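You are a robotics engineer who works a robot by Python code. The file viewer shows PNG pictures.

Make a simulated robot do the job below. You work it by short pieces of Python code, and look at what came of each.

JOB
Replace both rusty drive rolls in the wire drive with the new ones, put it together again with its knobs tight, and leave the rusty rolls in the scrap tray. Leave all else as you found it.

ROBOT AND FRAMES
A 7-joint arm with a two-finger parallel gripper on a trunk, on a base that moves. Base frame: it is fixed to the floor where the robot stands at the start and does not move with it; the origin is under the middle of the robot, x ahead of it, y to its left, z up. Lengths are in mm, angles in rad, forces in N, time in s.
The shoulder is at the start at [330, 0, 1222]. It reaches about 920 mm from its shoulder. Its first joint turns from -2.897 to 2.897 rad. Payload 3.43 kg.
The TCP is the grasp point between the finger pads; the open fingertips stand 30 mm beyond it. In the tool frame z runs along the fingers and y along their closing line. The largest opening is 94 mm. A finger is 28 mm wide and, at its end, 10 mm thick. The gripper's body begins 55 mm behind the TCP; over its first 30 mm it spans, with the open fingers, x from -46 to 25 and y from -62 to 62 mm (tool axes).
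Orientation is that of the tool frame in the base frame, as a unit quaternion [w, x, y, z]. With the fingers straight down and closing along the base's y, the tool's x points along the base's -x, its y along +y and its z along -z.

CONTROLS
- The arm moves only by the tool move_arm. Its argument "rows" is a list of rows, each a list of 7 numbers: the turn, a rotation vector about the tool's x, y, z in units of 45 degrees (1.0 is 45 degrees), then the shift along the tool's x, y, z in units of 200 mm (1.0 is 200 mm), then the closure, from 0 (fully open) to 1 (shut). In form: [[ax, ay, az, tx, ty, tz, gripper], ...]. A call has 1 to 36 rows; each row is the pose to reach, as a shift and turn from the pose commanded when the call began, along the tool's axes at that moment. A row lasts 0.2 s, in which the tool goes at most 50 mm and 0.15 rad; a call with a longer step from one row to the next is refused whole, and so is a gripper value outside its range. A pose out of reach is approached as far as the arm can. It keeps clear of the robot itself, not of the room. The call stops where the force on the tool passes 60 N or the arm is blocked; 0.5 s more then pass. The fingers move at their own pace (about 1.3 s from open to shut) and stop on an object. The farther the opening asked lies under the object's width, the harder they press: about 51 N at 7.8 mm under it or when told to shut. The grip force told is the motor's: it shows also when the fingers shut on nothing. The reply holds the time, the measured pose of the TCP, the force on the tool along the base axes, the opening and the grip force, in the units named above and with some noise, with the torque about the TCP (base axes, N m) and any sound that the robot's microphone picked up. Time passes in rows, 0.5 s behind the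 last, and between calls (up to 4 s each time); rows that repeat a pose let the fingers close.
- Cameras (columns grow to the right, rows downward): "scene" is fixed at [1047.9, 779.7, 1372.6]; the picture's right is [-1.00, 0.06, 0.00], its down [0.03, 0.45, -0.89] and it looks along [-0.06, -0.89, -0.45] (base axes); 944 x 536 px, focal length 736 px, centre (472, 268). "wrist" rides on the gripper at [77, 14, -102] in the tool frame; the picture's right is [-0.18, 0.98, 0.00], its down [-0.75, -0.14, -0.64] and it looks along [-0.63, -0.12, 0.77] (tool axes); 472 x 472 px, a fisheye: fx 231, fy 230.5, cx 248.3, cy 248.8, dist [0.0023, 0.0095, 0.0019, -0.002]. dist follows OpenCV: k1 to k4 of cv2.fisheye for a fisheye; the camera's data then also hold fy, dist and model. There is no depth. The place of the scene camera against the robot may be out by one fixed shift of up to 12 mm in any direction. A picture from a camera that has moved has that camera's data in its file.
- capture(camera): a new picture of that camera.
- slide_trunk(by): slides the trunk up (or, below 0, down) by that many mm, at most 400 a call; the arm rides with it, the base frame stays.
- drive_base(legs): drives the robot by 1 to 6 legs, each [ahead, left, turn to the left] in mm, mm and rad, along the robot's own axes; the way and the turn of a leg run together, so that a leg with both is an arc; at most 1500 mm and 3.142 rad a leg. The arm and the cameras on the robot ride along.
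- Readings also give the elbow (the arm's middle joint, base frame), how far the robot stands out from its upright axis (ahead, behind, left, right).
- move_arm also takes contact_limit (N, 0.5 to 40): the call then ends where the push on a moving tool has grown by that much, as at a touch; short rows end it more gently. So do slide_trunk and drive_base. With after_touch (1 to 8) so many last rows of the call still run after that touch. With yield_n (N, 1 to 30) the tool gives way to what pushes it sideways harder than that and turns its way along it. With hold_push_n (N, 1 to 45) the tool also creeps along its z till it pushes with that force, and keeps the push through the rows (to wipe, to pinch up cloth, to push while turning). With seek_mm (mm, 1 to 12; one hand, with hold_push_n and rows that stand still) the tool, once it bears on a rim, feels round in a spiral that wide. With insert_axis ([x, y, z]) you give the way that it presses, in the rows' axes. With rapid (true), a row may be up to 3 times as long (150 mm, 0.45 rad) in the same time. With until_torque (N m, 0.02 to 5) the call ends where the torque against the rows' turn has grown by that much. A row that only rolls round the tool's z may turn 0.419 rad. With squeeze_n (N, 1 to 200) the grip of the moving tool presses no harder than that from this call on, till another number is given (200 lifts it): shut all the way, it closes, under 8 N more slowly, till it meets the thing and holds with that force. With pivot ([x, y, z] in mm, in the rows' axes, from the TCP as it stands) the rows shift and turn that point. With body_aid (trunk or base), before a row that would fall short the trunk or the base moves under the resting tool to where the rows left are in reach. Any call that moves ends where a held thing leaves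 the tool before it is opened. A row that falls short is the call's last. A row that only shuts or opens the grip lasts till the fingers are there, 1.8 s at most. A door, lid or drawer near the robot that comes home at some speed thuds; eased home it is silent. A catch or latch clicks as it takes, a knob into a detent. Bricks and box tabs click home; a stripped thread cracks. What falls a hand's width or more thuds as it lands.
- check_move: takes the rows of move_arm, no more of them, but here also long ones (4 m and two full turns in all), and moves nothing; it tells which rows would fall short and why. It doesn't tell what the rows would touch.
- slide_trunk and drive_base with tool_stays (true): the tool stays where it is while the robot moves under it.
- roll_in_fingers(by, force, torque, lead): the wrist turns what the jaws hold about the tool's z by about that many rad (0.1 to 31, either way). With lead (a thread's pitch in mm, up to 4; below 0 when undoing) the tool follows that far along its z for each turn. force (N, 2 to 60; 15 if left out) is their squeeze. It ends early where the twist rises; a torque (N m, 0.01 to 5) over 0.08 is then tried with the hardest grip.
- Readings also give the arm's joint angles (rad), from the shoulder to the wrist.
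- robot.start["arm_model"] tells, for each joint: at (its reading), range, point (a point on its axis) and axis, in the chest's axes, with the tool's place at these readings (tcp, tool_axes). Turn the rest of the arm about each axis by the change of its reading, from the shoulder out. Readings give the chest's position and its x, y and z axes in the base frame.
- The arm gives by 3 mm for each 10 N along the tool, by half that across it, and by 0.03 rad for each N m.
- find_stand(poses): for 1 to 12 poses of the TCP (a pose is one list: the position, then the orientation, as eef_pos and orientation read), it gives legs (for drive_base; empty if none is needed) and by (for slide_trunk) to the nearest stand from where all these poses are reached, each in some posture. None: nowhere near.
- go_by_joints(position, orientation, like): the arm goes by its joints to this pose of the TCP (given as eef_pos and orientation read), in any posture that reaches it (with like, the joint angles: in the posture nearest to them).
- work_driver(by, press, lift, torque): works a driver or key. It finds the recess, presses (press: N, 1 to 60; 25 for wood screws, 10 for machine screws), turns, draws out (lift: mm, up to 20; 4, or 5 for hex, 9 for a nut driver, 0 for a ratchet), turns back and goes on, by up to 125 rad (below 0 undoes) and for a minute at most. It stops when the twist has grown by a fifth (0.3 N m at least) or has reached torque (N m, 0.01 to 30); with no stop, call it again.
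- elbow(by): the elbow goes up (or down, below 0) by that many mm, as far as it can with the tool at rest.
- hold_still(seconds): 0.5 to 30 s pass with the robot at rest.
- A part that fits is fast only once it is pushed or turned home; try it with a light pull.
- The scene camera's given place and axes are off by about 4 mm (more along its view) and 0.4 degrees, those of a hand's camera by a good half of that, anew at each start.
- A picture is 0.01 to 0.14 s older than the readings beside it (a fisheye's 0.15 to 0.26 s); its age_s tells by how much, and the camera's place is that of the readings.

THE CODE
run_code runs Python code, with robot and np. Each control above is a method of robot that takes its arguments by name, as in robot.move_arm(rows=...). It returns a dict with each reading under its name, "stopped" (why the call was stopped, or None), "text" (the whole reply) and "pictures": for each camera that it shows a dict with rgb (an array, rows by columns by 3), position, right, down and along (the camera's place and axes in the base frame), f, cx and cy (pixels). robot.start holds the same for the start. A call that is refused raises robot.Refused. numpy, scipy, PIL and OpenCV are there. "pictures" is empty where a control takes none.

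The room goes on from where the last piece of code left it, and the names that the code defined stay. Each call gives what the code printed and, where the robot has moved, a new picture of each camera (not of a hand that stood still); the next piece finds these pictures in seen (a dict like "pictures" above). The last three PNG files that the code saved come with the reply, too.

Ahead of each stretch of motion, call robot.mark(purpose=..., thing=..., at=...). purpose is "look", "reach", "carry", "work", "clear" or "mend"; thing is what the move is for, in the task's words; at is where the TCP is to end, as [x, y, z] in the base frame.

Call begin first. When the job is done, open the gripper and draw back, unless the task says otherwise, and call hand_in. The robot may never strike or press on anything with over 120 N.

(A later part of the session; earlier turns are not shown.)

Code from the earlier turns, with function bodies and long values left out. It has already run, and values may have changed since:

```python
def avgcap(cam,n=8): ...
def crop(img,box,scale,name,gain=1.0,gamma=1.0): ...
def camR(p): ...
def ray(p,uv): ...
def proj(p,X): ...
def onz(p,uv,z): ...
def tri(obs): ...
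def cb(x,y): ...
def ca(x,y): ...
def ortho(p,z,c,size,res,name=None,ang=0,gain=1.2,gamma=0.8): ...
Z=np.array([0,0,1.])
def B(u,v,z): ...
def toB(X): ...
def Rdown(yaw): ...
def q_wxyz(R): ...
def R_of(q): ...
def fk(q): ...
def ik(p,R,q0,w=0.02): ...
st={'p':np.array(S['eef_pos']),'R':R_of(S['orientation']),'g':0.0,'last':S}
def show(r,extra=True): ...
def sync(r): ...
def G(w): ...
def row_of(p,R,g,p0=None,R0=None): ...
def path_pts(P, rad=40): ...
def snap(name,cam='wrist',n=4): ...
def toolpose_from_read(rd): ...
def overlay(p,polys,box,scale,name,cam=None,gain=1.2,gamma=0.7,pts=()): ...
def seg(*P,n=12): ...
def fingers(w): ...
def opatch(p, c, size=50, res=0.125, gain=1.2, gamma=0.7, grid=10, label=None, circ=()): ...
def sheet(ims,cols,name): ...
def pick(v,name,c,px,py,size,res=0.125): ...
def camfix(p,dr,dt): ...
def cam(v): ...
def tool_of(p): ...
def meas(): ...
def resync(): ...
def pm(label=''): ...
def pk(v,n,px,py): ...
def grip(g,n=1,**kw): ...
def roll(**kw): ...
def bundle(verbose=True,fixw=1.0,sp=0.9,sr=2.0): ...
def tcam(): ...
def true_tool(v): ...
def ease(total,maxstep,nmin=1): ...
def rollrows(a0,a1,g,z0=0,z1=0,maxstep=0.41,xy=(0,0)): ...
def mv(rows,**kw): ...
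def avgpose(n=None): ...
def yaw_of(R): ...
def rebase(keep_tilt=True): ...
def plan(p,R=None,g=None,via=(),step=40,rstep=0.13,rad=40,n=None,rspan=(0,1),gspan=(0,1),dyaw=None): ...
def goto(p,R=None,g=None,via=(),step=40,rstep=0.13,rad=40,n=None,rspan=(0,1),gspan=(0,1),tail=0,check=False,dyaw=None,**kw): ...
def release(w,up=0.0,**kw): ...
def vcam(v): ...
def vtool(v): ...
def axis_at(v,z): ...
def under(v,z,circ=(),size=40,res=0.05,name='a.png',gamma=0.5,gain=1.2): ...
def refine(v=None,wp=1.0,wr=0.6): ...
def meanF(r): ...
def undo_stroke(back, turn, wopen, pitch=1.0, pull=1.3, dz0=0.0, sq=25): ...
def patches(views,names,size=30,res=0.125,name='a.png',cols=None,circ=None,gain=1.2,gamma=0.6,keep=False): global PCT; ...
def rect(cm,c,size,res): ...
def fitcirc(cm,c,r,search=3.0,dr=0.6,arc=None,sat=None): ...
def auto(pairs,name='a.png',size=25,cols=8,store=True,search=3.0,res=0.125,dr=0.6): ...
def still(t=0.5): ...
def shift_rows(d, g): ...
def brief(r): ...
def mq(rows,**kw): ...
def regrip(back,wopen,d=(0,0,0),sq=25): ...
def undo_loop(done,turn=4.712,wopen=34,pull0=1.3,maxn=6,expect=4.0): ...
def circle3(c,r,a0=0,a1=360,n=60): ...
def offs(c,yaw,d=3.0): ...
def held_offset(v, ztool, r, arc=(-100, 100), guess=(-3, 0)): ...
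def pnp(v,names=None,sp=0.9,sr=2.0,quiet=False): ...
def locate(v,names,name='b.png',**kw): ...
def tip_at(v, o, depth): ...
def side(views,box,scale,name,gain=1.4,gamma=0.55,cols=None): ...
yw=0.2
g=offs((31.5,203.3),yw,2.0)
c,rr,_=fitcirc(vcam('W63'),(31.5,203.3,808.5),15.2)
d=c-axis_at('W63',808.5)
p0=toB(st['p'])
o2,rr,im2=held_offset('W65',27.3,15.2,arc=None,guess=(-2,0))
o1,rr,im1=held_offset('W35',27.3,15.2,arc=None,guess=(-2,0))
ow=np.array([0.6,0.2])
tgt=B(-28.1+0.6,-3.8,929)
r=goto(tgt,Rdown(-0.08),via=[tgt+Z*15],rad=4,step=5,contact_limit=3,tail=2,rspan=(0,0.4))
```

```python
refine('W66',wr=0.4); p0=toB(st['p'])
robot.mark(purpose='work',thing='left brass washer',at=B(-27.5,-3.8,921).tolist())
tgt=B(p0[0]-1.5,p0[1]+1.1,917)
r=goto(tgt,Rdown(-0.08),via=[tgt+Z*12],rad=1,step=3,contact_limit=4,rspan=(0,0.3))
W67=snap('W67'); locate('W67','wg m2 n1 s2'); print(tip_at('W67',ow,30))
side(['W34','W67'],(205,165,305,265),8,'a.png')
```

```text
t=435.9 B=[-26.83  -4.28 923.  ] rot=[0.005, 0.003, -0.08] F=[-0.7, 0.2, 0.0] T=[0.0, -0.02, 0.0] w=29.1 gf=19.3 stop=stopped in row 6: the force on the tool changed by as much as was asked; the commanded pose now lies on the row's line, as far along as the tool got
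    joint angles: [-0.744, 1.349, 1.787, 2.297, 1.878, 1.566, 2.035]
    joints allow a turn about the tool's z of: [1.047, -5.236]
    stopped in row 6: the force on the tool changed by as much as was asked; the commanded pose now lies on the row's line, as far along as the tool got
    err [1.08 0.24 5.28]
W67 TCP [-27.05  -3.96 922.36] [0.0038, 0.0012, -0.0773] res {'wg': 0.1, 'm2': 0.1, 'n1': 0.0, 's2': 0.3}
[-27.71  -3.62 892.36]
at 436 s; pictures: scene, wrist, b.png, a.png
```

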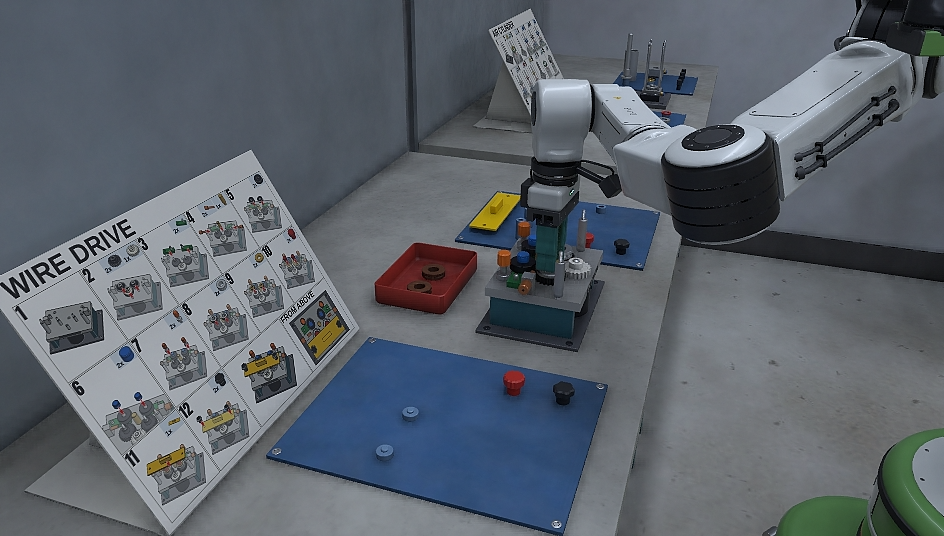

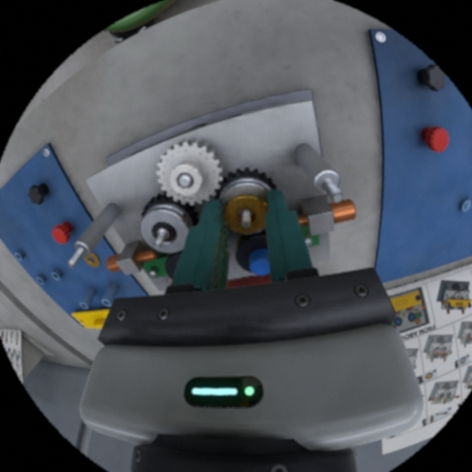

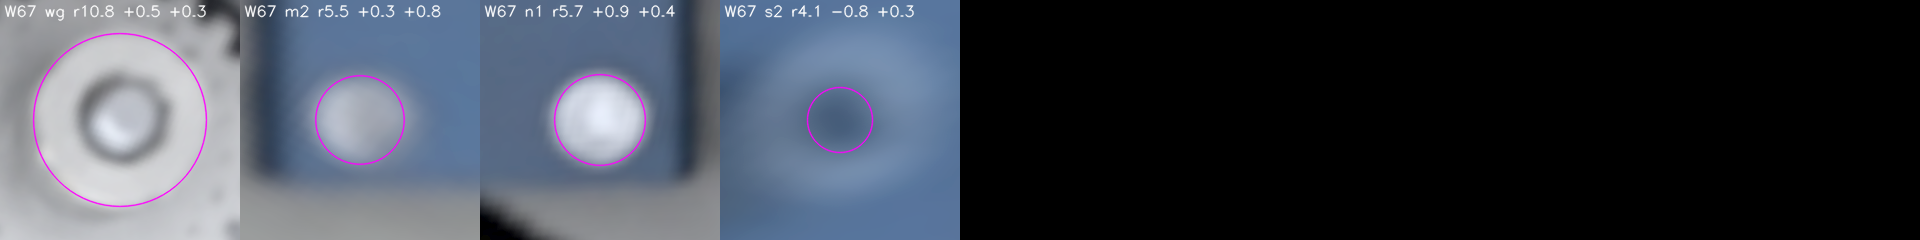

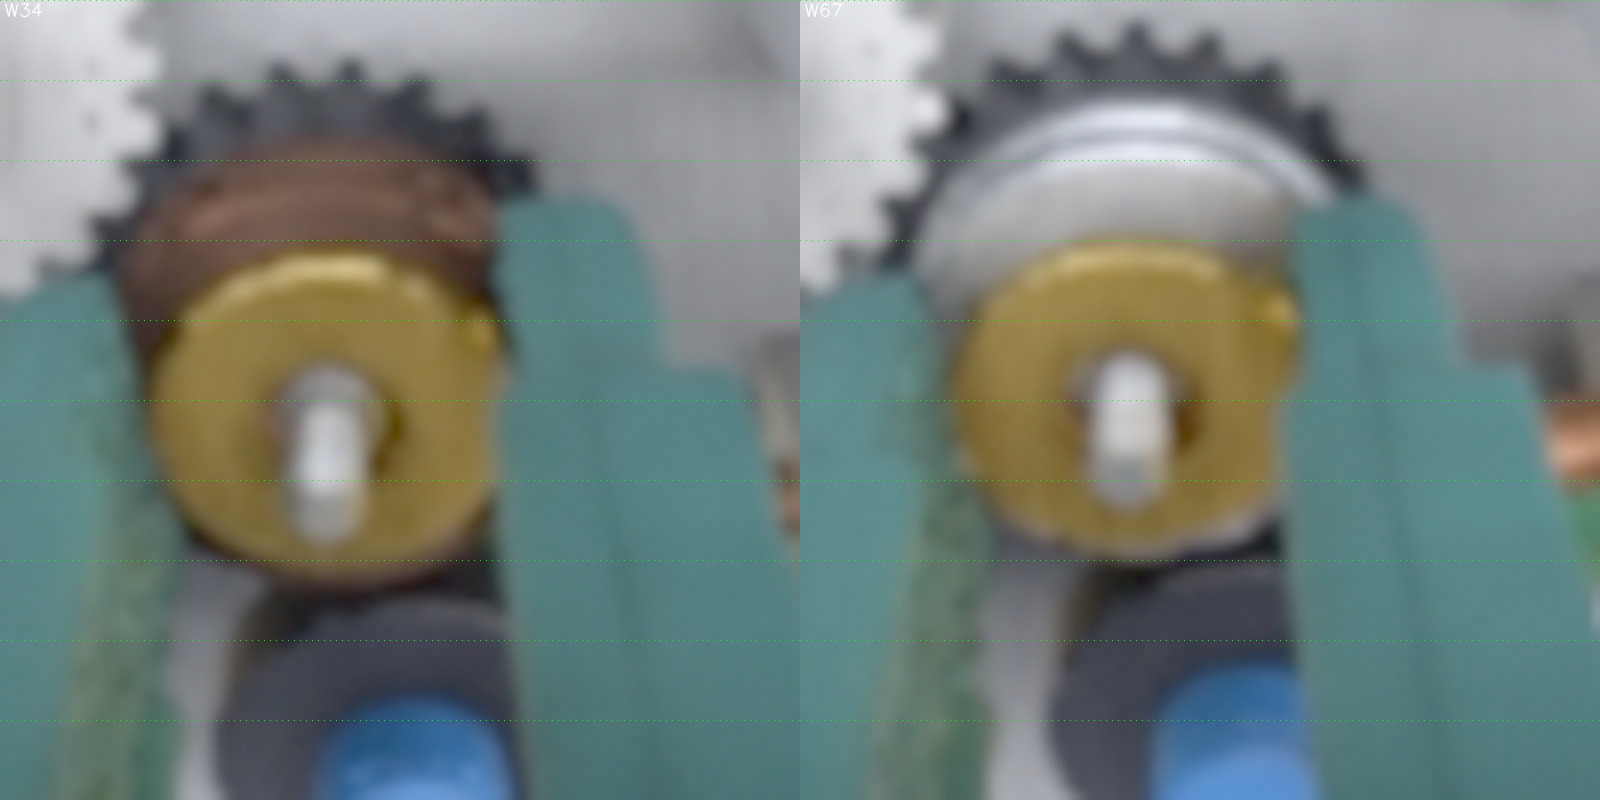

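```python
r=mq([shift_rows((-0.7,0,-0.4),1.0),shift_rows((-1.3,0,-1.0),1.0),shift_rows((-1.3,0,-2.0),1.0),shift_rows((-1.3,0,-2.0),1.0),shift_rows((-1.3,0,-2.0),1.0)]); brief(r)
W68=snap('W68'); locate('W68','wg m2 n1 s2'); print(tip_at('W68',ow,30))
side(['W34','W68'],(205,165,305,265),8,'a.png')
```

```text
t=437.0 B=[-27.57  -4.05 921.5 ] F(uvz)=[-1.04  0.17  3.37] T=[-0.02, 0.0, -0.02] w=29.1 q6=1.564 q7=2.035 elbow z=1144.3 stop=None
W68 TCP [-27.32  -4.14 921.82] [0.0026, 0.001, -0.0777] res {'wg': 0.1, 'm2': 0.1, 'n1': 0.1, 's2': 0.2}
[-27.95  -3.84 891.82]
at 437 s; pictures: scene, wrist, b.png, a.png
```

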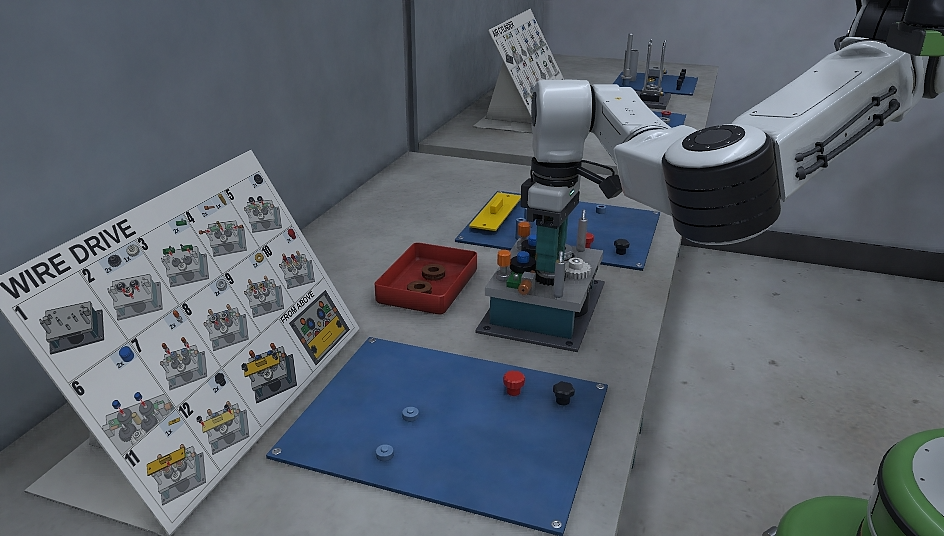

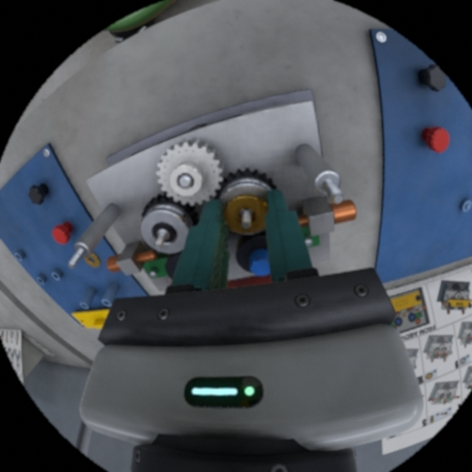

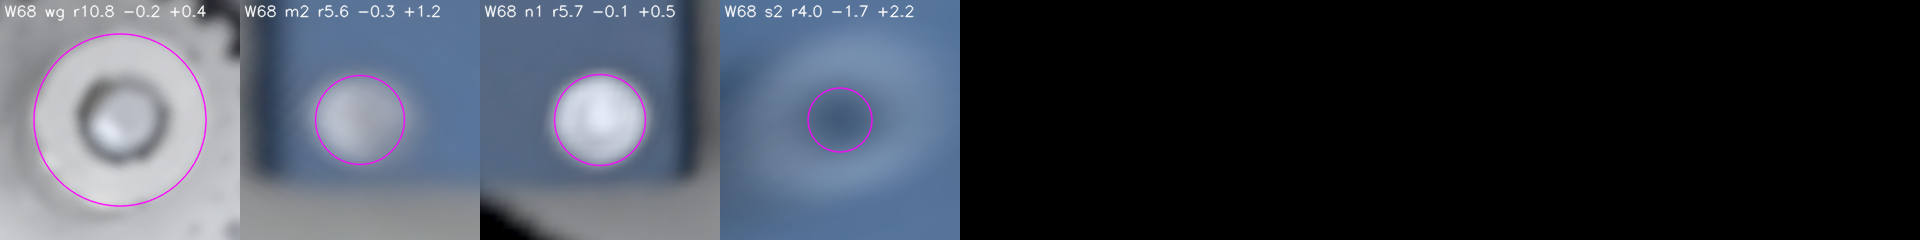

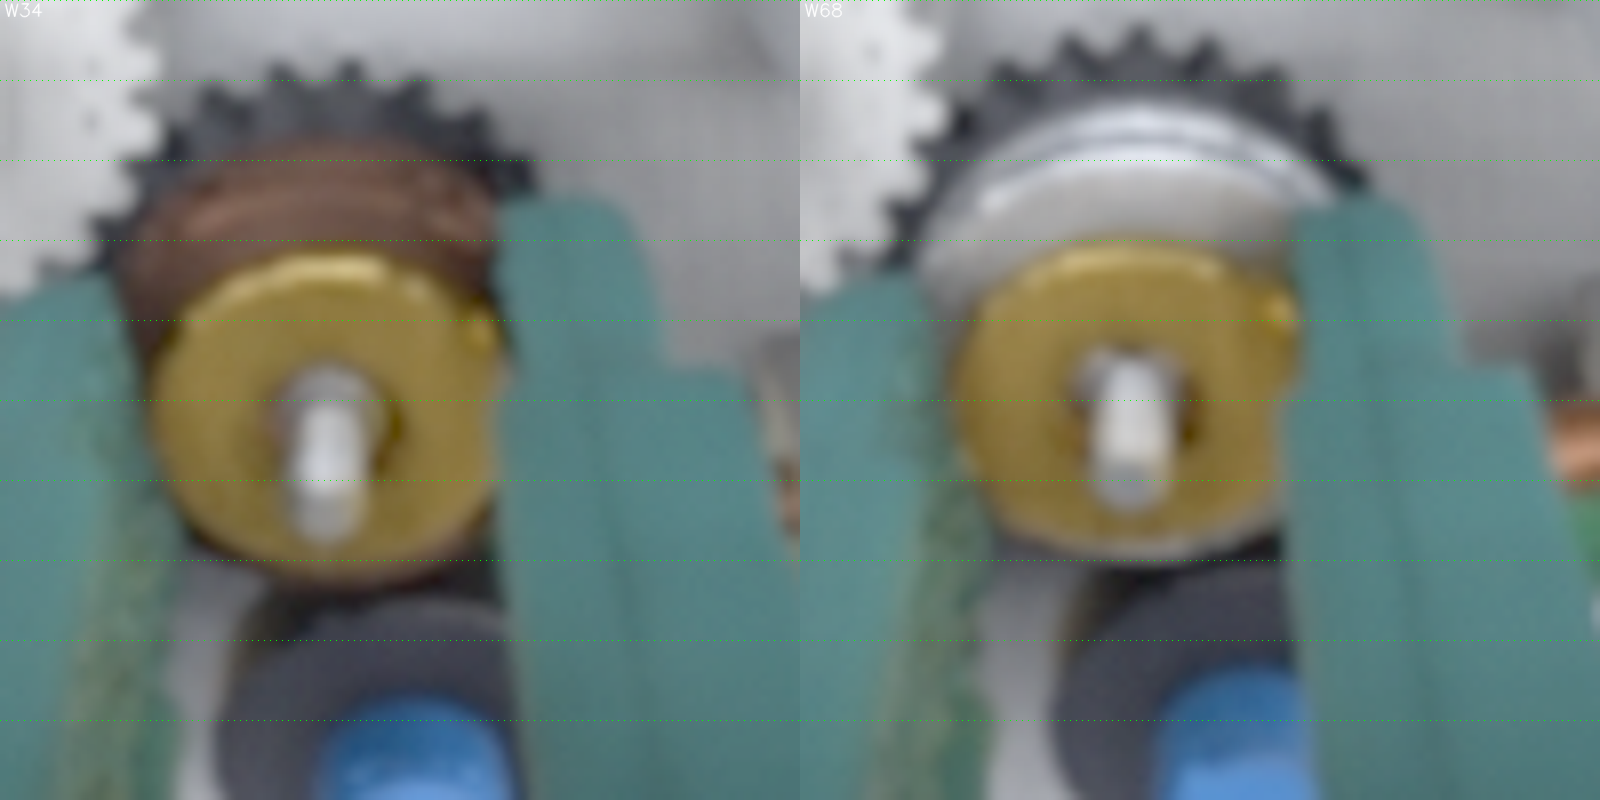

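```python
r=mq([shift_rows((-0.6,0.1,0),1.0),shift_rows((-1.2,0.2,-0.3),1.0),shift_rows((-1.2,0.2,-0.3),1.0),shift_rows((-1.2,0.2,-0.3),1.0)]); brief(r)
W69=snap('W69'); locate('W69','wg m2 n1 s2'); print(tip_at('W69',ow,30))
side(['W34','W69'],(205,165,305,265),8,'a.png')
```

```text
t=437.9 B=[-28.36  -3.73 922.4 ] F(uvz)=[ 1.06 -0.75  3.13] T=[-0.05, 0.03, 0.0] w=29.1 q6=1.562 q7=2.037 elbow z=1143.8 stop=None
W69 TCP [-28.1   -3.65 921.78] [-0.0014, -0.0009, -0.0775] res {'wg': 0.2, 'm2': 0.2, 'n1': 0.1, 's2': 0.0}
[-28.64  -3.43 891.78]
at 438 s; pictures: scene, wrist, b.png, a.png
```

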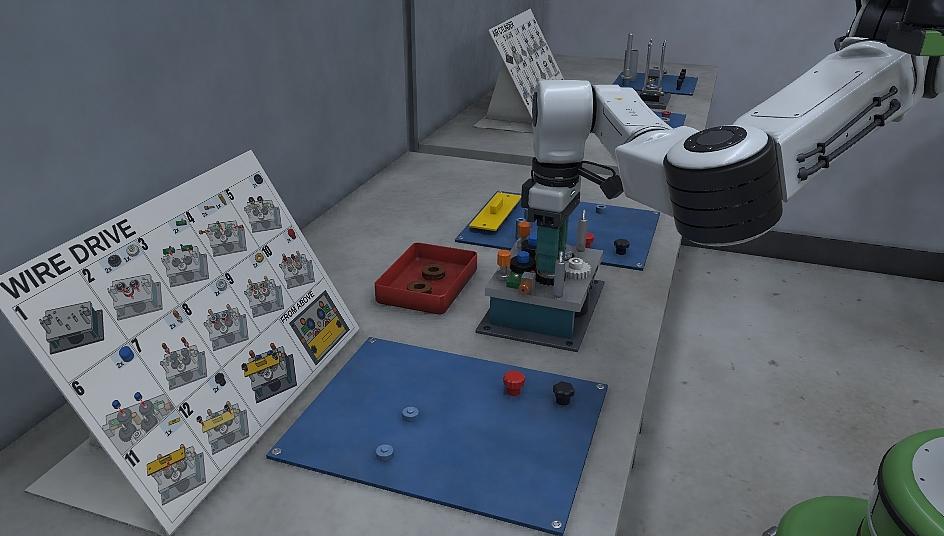

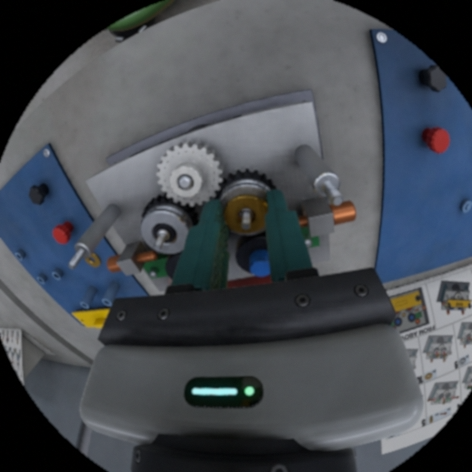

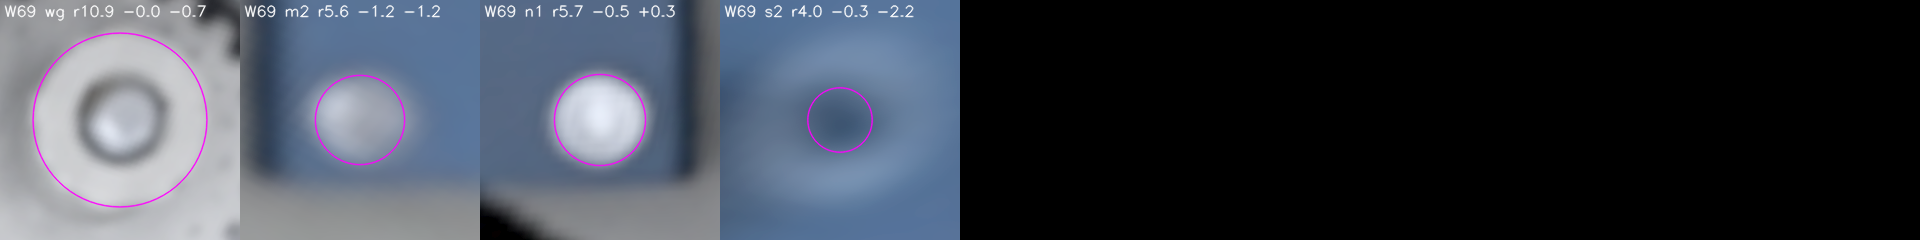

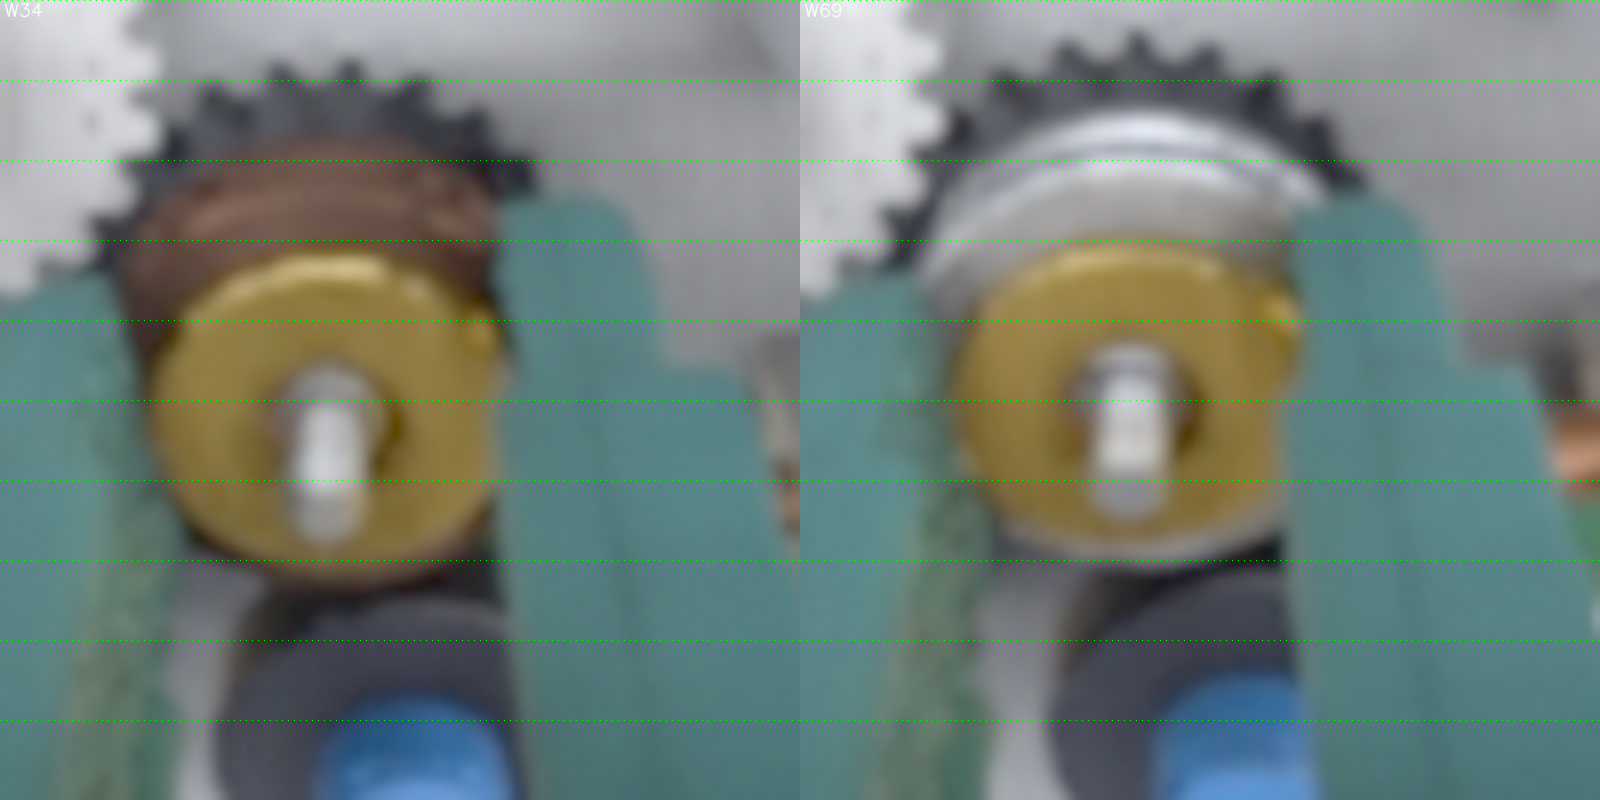

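```python
robot.mark(purpose='clear',thing='left brass washer',at=st['p'].tolist())
r=mv([shift_rows((0.4,0,1.0),1.0),shift_rows((0.4,0,1.0),G(34))])
W70=snap('W70'); side(['W33','W70'],(205,165,305,265),8,'c.png')
refine('W70',wp=0.7,wr=0.3); p0=toB(st['p'])
print(fitcirc(vcam('W40'),(27,-263,808.5),15.2))
c0=fitcirc(vcam('W40'),(27,-263,808.5),15.2)[0]
g=offs(c0,0,2.0)
robot.mark(purpose='reach',thing='right brass washer',at=B(g[0],g[1],836).tolist())
r=goto(B(g[0],g[1],848),Rdown(0),G(37),via=[B(p0[0],p0[1],992),B(g[0],g[1],992)],rad=48,tail=3,rspan=(0.15,0.95),gspan=(0.3,0.7))
W71=snap('W71'); under('W71',808.5,(15,5),50,0.07,gamma=0.8);
c,rr,_=fitcirc(vcam('W71'),c0,15.2); d=c-axis_at('W71',808.5); print(c,rr,d)
```

```text
t=438.8 B=[-28.34  -3.5  922.5 ] rot=[0.0, 0.0, -0.078] F=[0.2, 0.1, 1.5] T=[0.0, 0.03, 0.04] w=34.0 gf=0.0 stop=None
    joint angles: [-0.75, 1.347, 1.791, 2.302, 1.883, 1.56, 2.037]
    joints allow a turn about the tool's z of: [1.047, -5.236]
(array([  26.93, -263.41,  808.5 ]), np.float64(15.249127452610583), np.float64(2.75691818651662))
t=442.9 B=[  26.97 -261.54  847.6 ] rot=[0.006, -0.001, -0.003] F=[-0.1, 0.5, -0.1] T=[0.03, 0.02, 0.0] w=47.9 gf=0.1 stop=None
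    mean force: [0.18, 0.08, 0.03]
    joint angles: [-0.012, 1.241, 1.801, 1.852, 1.953, 1.457, 1.639]
    joints allow a turn about the tool's z of: [1.396, -5.061]
    err [ 1.36  1.53 -0.59]
W71 axis at [  26.33 -261.72  808.5 ] TCP [  26.29 -261.88  847.41]
[  27.17 -262.58  808.5 ] 15.357366495829554 [ 0.84 -0.86  0.  ]
at 443 s; pictures: scene, wrist, c.png, a.png
```

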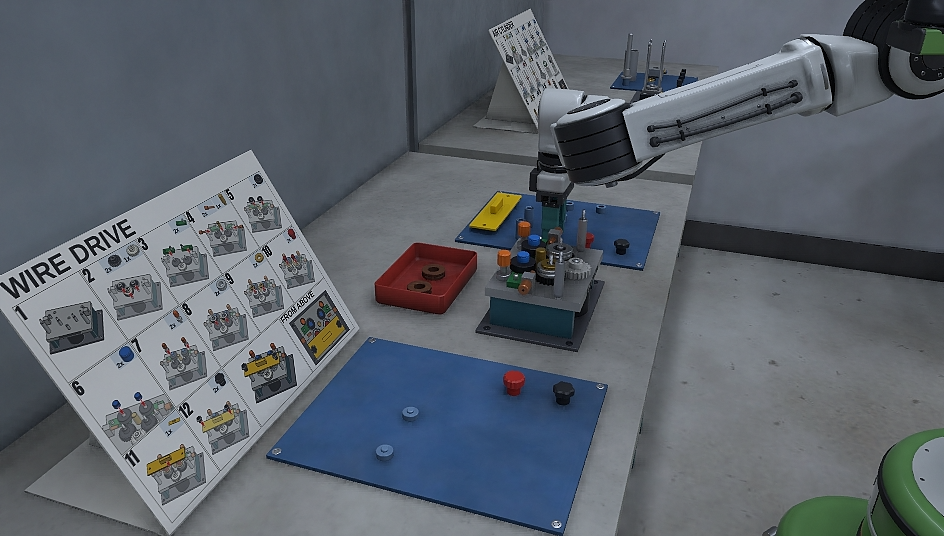

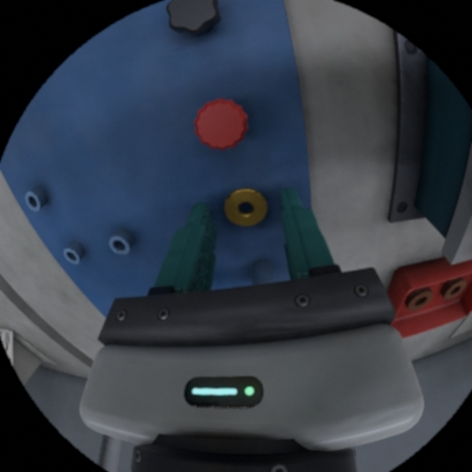

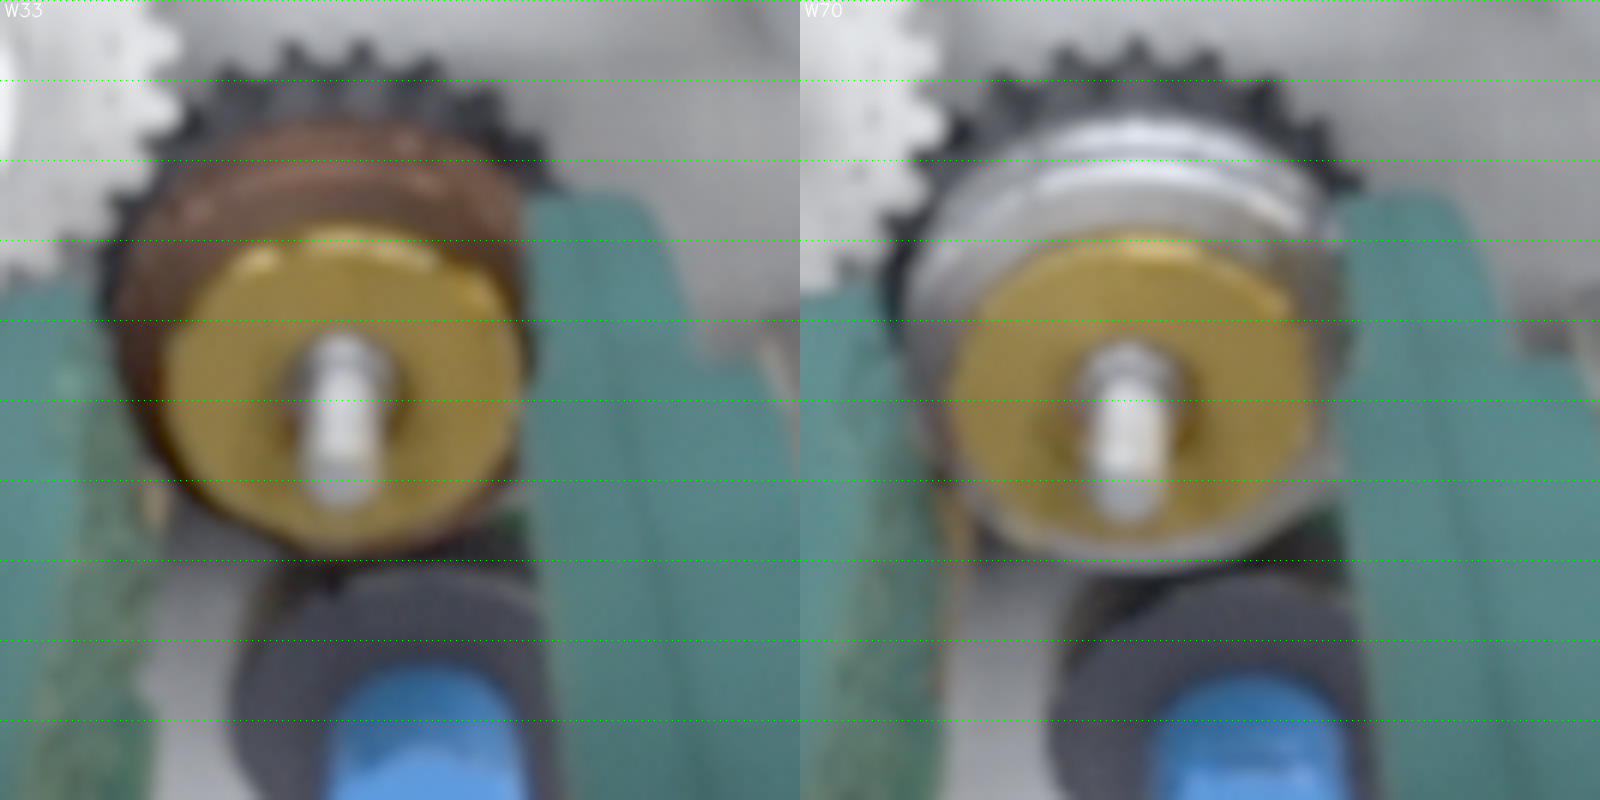

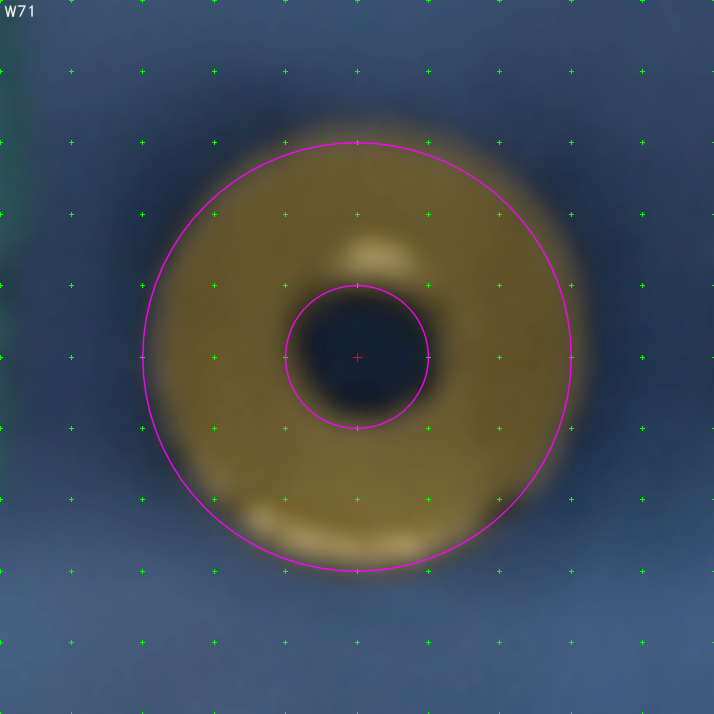

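```python
refine('W71',wr=0.4); p0=toB(st['p']); st['g']=G(38)
tgt=B(p0[0]-1.2,p0[1]-0.8,831)
r=goto(tgt,Rdown(0),via=[tgt+Z*11],rad=3,step=3.5,contact_limit=3,rspan=(0,0.4))
assert r['stopped'] and avgpose()[0][2]<837.6
robot.mark(purpose='carry',thing='right brass washer',at=B(-30,-67.7,921).tolist())
r=grip(1.0,1,squeeze_n=22); W72=snap('W72')
assert 27.5<r['gripper_width']<31
refine('W72',wp=0.7,wr=0.3); p0=toB(st['p'])
r=goto(B(-30,-67.7,949),Rdown(0.05),via=[B(p0[0],p0[1],995),B(-30,-67.7,995)],rad=42,tail=3,rspan=(0.1,0.9))
W73=snap('W73'); o2,rr,im2=held_offset('W73',27.3,15.2,arc=None,guess=(-2,0)); print(o2,rr)
o1,rr,im1=held_offset('W69',27.3,15.2,arc=None,guess=(0,0)); print(o1,rr); sheet([im1,im2],2,'a.png')
locate('W73','wg m2 n1 t2 s2 blL'); print(tip_at('W73',o2,30))
```

```text
t=444.9 B=[  23.4  -263.89  836.8 ] rot=[0.002, -0.0, -0.005] F=[0.4, 0.1, 1.1] T=[-0.03, 0.0, -0.01] w=38.3 gf=0.1 stop=stopped in row 6: the force on the tool changed by as much as was asked; the commanded pose now lies on the row's line, as far along as the tool got
    joint angles: [-0.01, 1.227, 1.82, 1.841, 1.97, 1.44, 1.639]
    joints allow a turn about the tool's z of: [1.396, -5.061]
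    stopped in row 6: the force on the tool changed by as much as was asked; the commanded pose now lies on the row's line, as far along as the tool got
    err [-1.39 -0.8   5.27]
t=446.0 B=[  23.17 -264.1   836.7 ] rot=[0.002, -0.002, 0.002] F=[0.7, -0.3, 1.2] T=[0.01, 0.01, 0.02] w=29.1 gf=18.9 stop=None
    mean force: [-0.22, 0.04, 1.06]
    joint angles: [-0.01, 1.227, 1.82, 1.843, 1.972, 1.44, 1.632]
    joints allow a turn about the tool's z of: [1.396, -5.061]
t=449.1 B=[-32.17 -65.91 947.3 ] rot=[-0.003, -0.004, 0.05] F=[1.1, -0.4, -0.4] T=[0.03, -0.02, 0.03] w=29.1 gf=18.9 stop=None
    mean force: [0.06, -0.22, -0.61]
    joint angles: [-0.604, 1.374, 1.735, 2.347, 1.829, 1.593, 1.731]
    joints allow a turn about the tool's z of: [1.222, -4.887]
    err [-2.61  1.78 -2.1 ]
[-2.9  0.1] 15.500666326006574
[-1.8  -0.25] 15.06744606959544
W73 TCP [-32.47 -65.48 947.03] [-0.0016, -0.0051, 0.0485] res {'wg': 0.2, 'm2': 0.2, 'n1': 0.3, 't2': 0.0, 's2': 0.1, 'blL': 0.3}
[-29.42 -65.23 917.05]
at 449 s; pictures: scene, wrist, a.png, b.png
```

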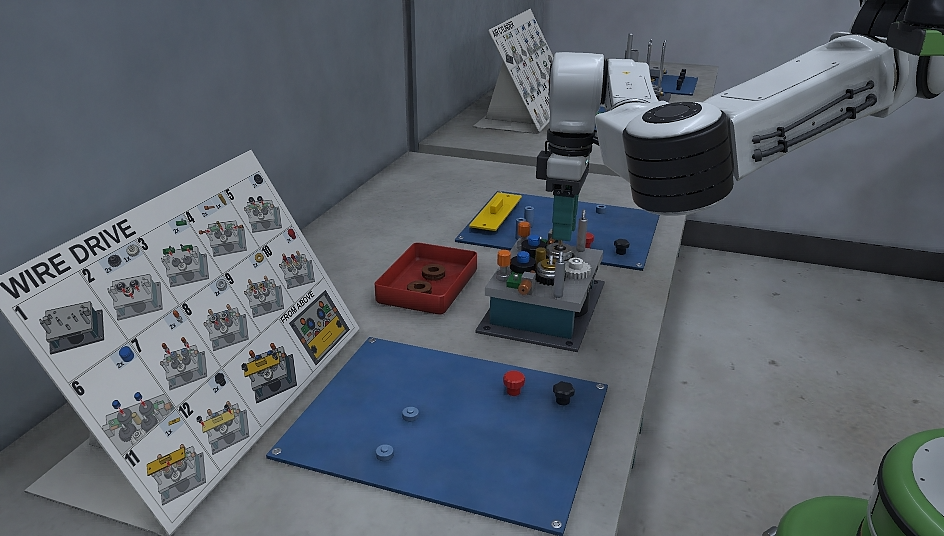

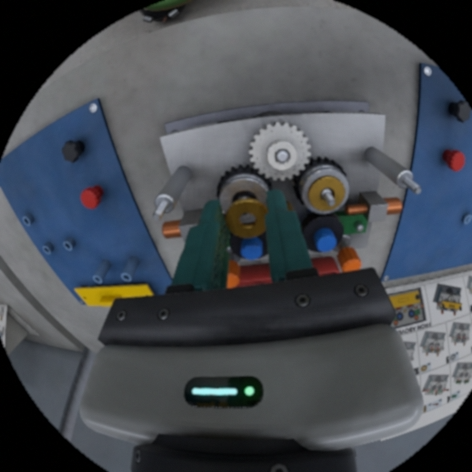

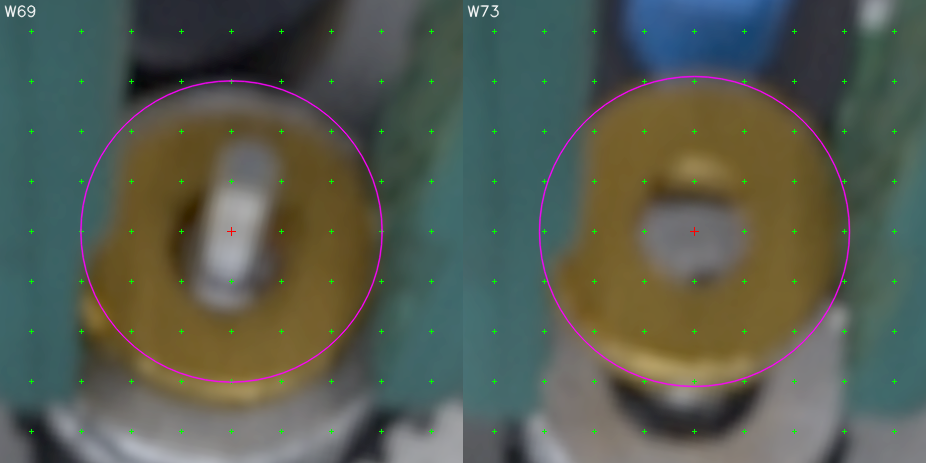

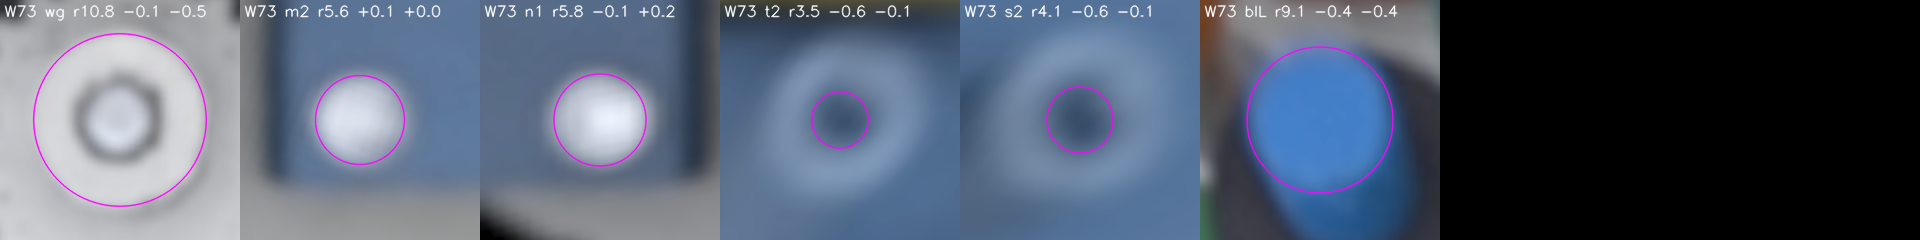

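```python
refine('W73',wr=0.3)
ow=np.array([-3.6,0.0])
tgt=B(-31.7,-67.9,929)
r=goto(tgt,Rdown(0.05),via=[tgt+Z*13],rad=3,step=5,contact_limit=3,tail=2,rspan=(0,0.4))
W74=snap('W74'); locate('W74','wg m2 blL s2'); print(tip_at('W74',ow,30))
under('W74',vtool('W74')[0][2]-28,(15,5),50,0.07,gamma=0.7);
```

```text
t=450.7 B=[-30.36 -68.41 929.9 ] rot=[-0.001, -0.004, 0.05] F=[-0.4, 0.1, 0.2] T=[0.01, 0.0, 0.02] w=29.1 gf=19.0 stop=None
    mean force: [0.0, 0.43, 0.06]
    joint angles: [-0.593, 1.354, 1.775, 2.325, 1.871, 1.574, 1.735]
    joints allow a turn about the tool's z of: [1.222, -4.887]
    err [ 1.41 -0.85  1.19]
W74 TCP [-29.86 -69.07 930.28] [-0.0028, -0.0041, 0.0482] res {'wg': 0.2, 'm2': 0.2, 'blL': 0.2, 's2': 0.2}
[-26.12 -68.92 900.3 ]
W74 axis at [-29.72 -69.09 902.28] TCP [-29.86 -69.07 930.28]
at 451 s; pictures: scene, wrist, b.png, a.png
```

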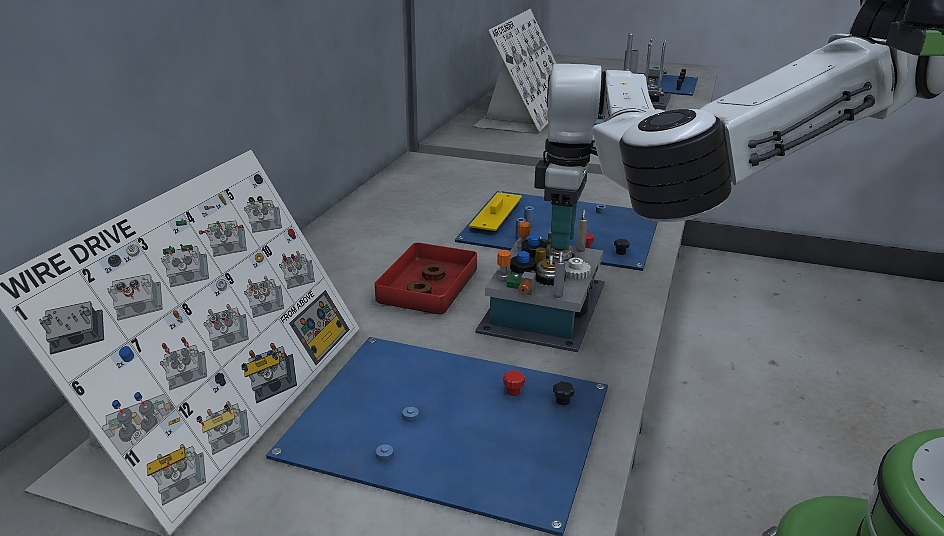

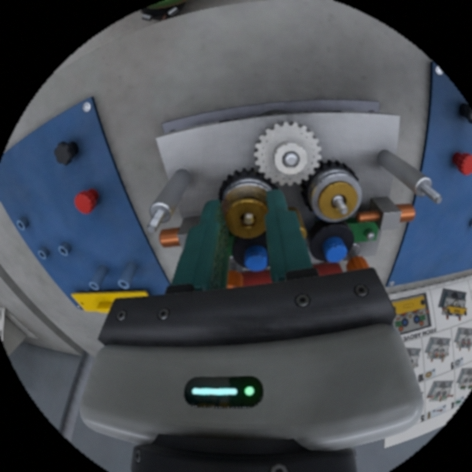

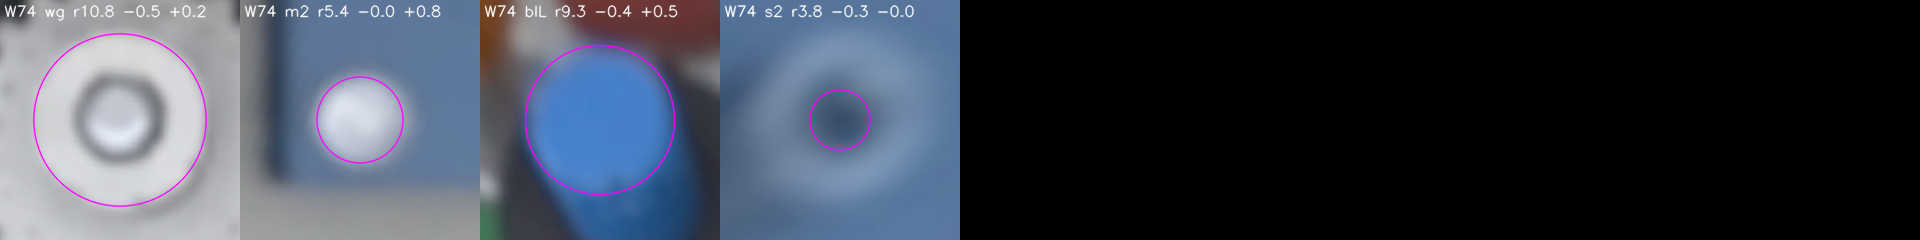

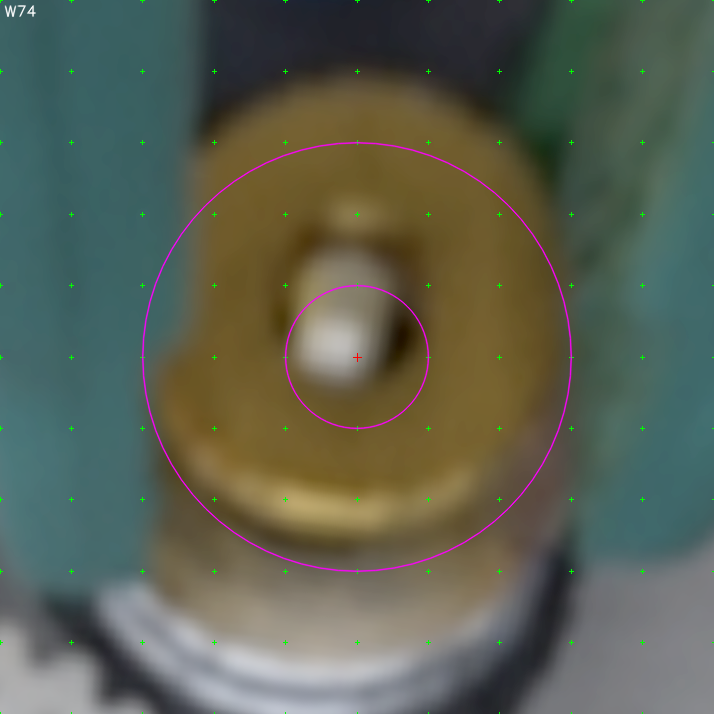

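```python
refine('W74',wr=0.2); p0=toB(st['p'])
robot.mark(purpose='work',thing='right brass washer',at=B(-31.7,-67.9,921).tolist())
tgt=B(p0[0]-1.8,p0[1]+1.1,917)
r=goto(tgt,via=[tgt+Z*11],rad=1,step=3,contact_limit=4)
W75=snap('W75'); locate('W75','wg m2 blL s2'); print(tip_at('W75',ow,30))
side(['W38','W75'],(205,165,305,265),8,'a.png')
```

```text
t=452.3 B=[-30.76 -68.24 923.1 ] rot=[-0.003, -0.004, 0.05] F=[-0.5, 0.4, 0.4] T=[0.02, 0.0, 0.03] w=29.1 gf=18.6 stop=stopped in row 5: the force on the tool changed by as much as was asked; the commanded pose now lies on the row's line, as far along as the tool got
    joint angles: [-0.595, 1.347, 1.792, 2.323, 1.888, 1.566, 1.735]
    joints allow a turn about the tool's z of: [1.222, -4.887]
    stopped in row 5: the force on the tool changed by as much as was asked; the commanded pose now lies on the row's line, as far along as the tool got
    err [ 0.55 -1.04  6.28]
W75 TCP [-31.46 -68.87 923.81] [-0.0016, -0.003, 0.0479] res {'wg': 0.1, 'm2': 0.1, 'blL': 0.1, 's2': 0.1}
[-27.76 -68.71 893.82]
at 452 s; pictures: scene, wrist, b.png, a.png
```

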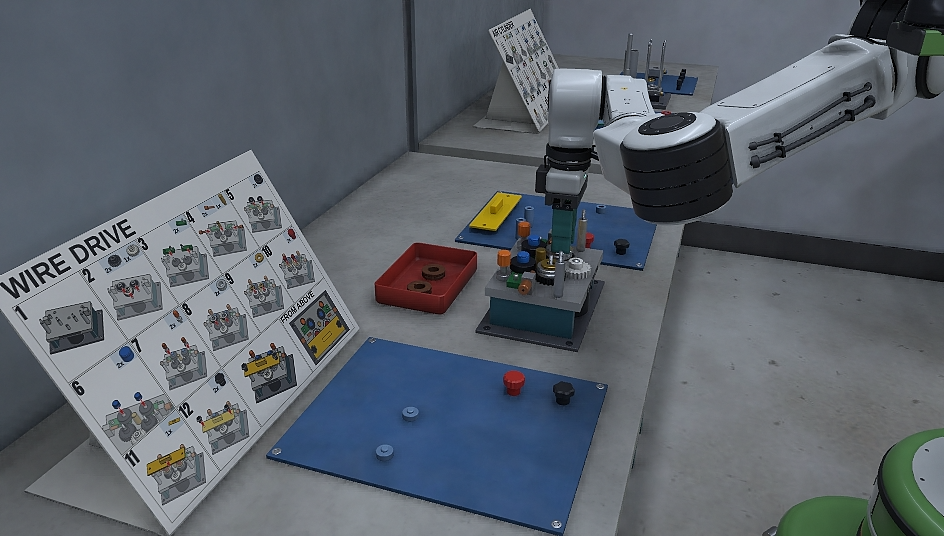

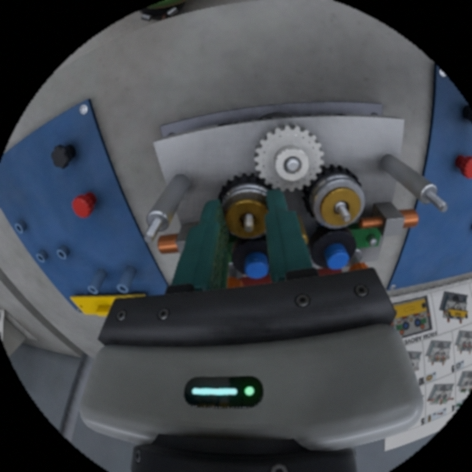

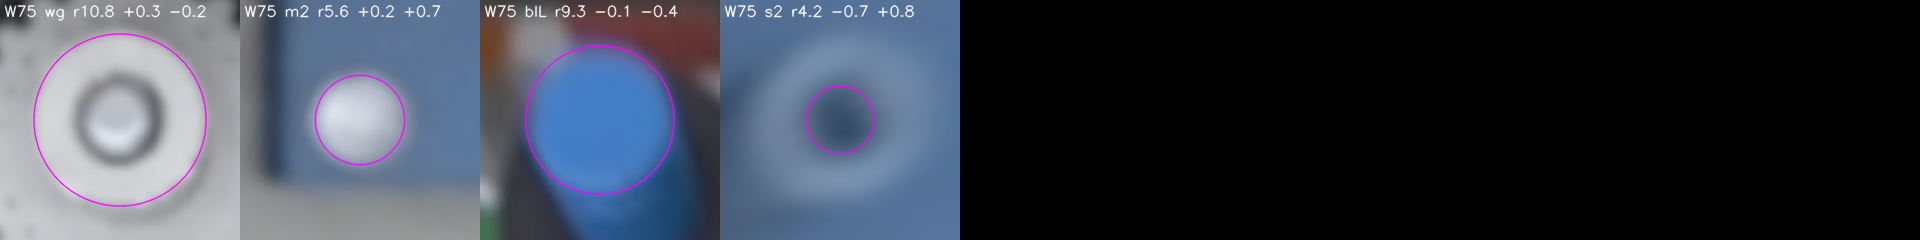

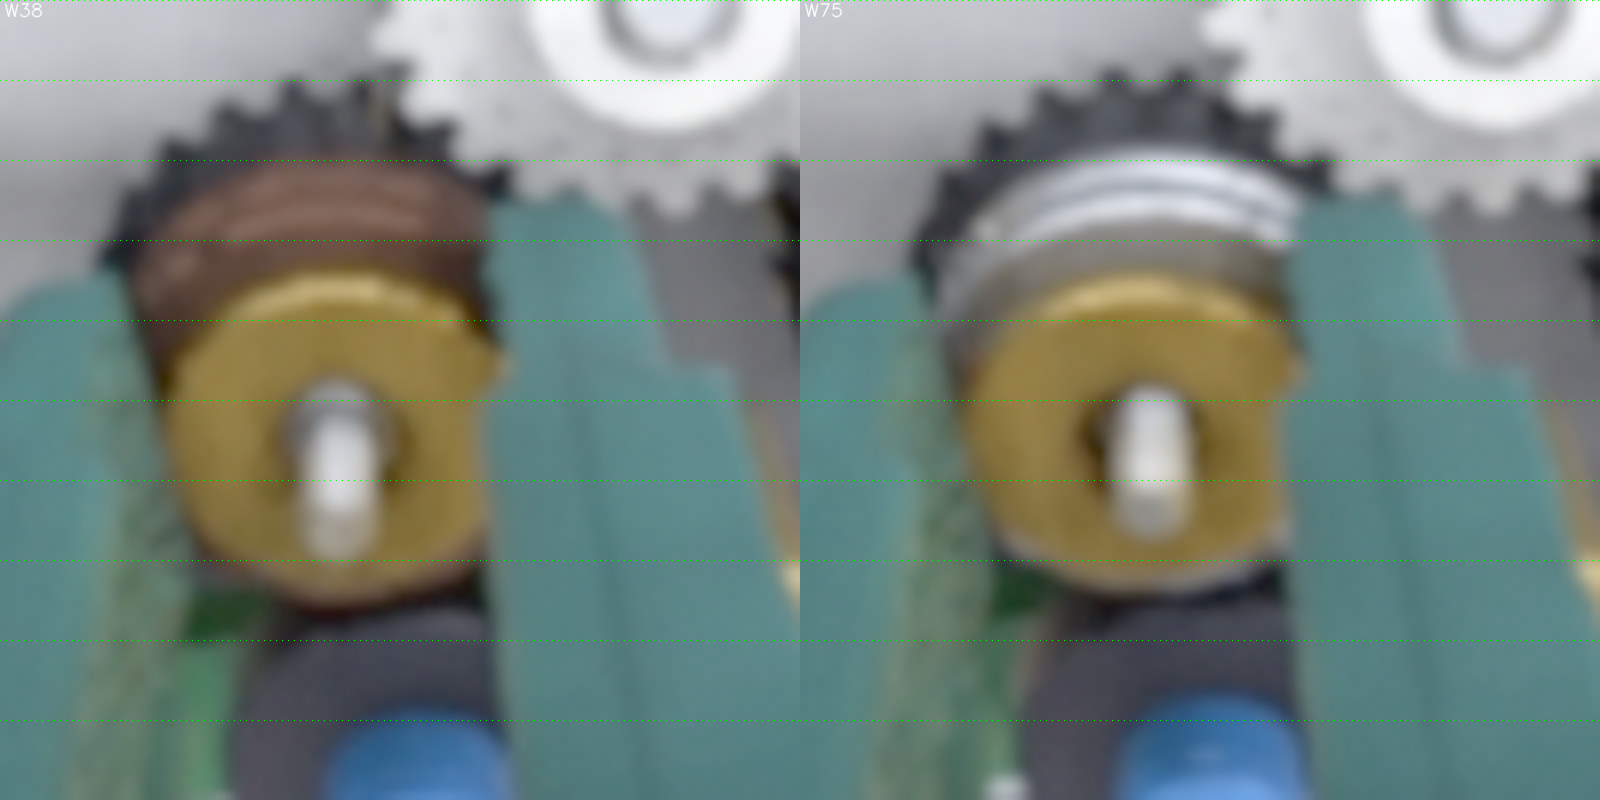

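```python
r=mq([shift_rows((-0.3,0.7,-0.2),1.0),shift_rows((-0.5,1.2,-0.8),1.0),shift_rows((-0.5,1.2,-2.0),1.0)]+[shift_rows((-0.5,1.2,-3.0),1.0)]*3); brief(r)
W76=snap('W76'); locate('W76','wg m2 blL s2'); print(tip_at('W76',ow,30))
side(['W38','W76'],(205,165,305,265),8,'a.png')
```

```text
t=453.5 B=[-31.96 -68.21 921.2 ] F(uvz)=[-0.92  0.82  3.97] T=[0.01, 0.02, 0.01] w=29.1 q6=1.564 q7=1.737 elbow z=1140.0 stop=None
W76 TCP [-31.89 -68.34 921.73] [-0.0017, -0.0032, 0.0486] res {'wg': 0.2, 'm2': 0.2, 'blL': 0.2, 's2': 0.2}
[-28.19 -68.17 891.75]
at 454 s; pictures: scene, wrist, b.png, a.png
```

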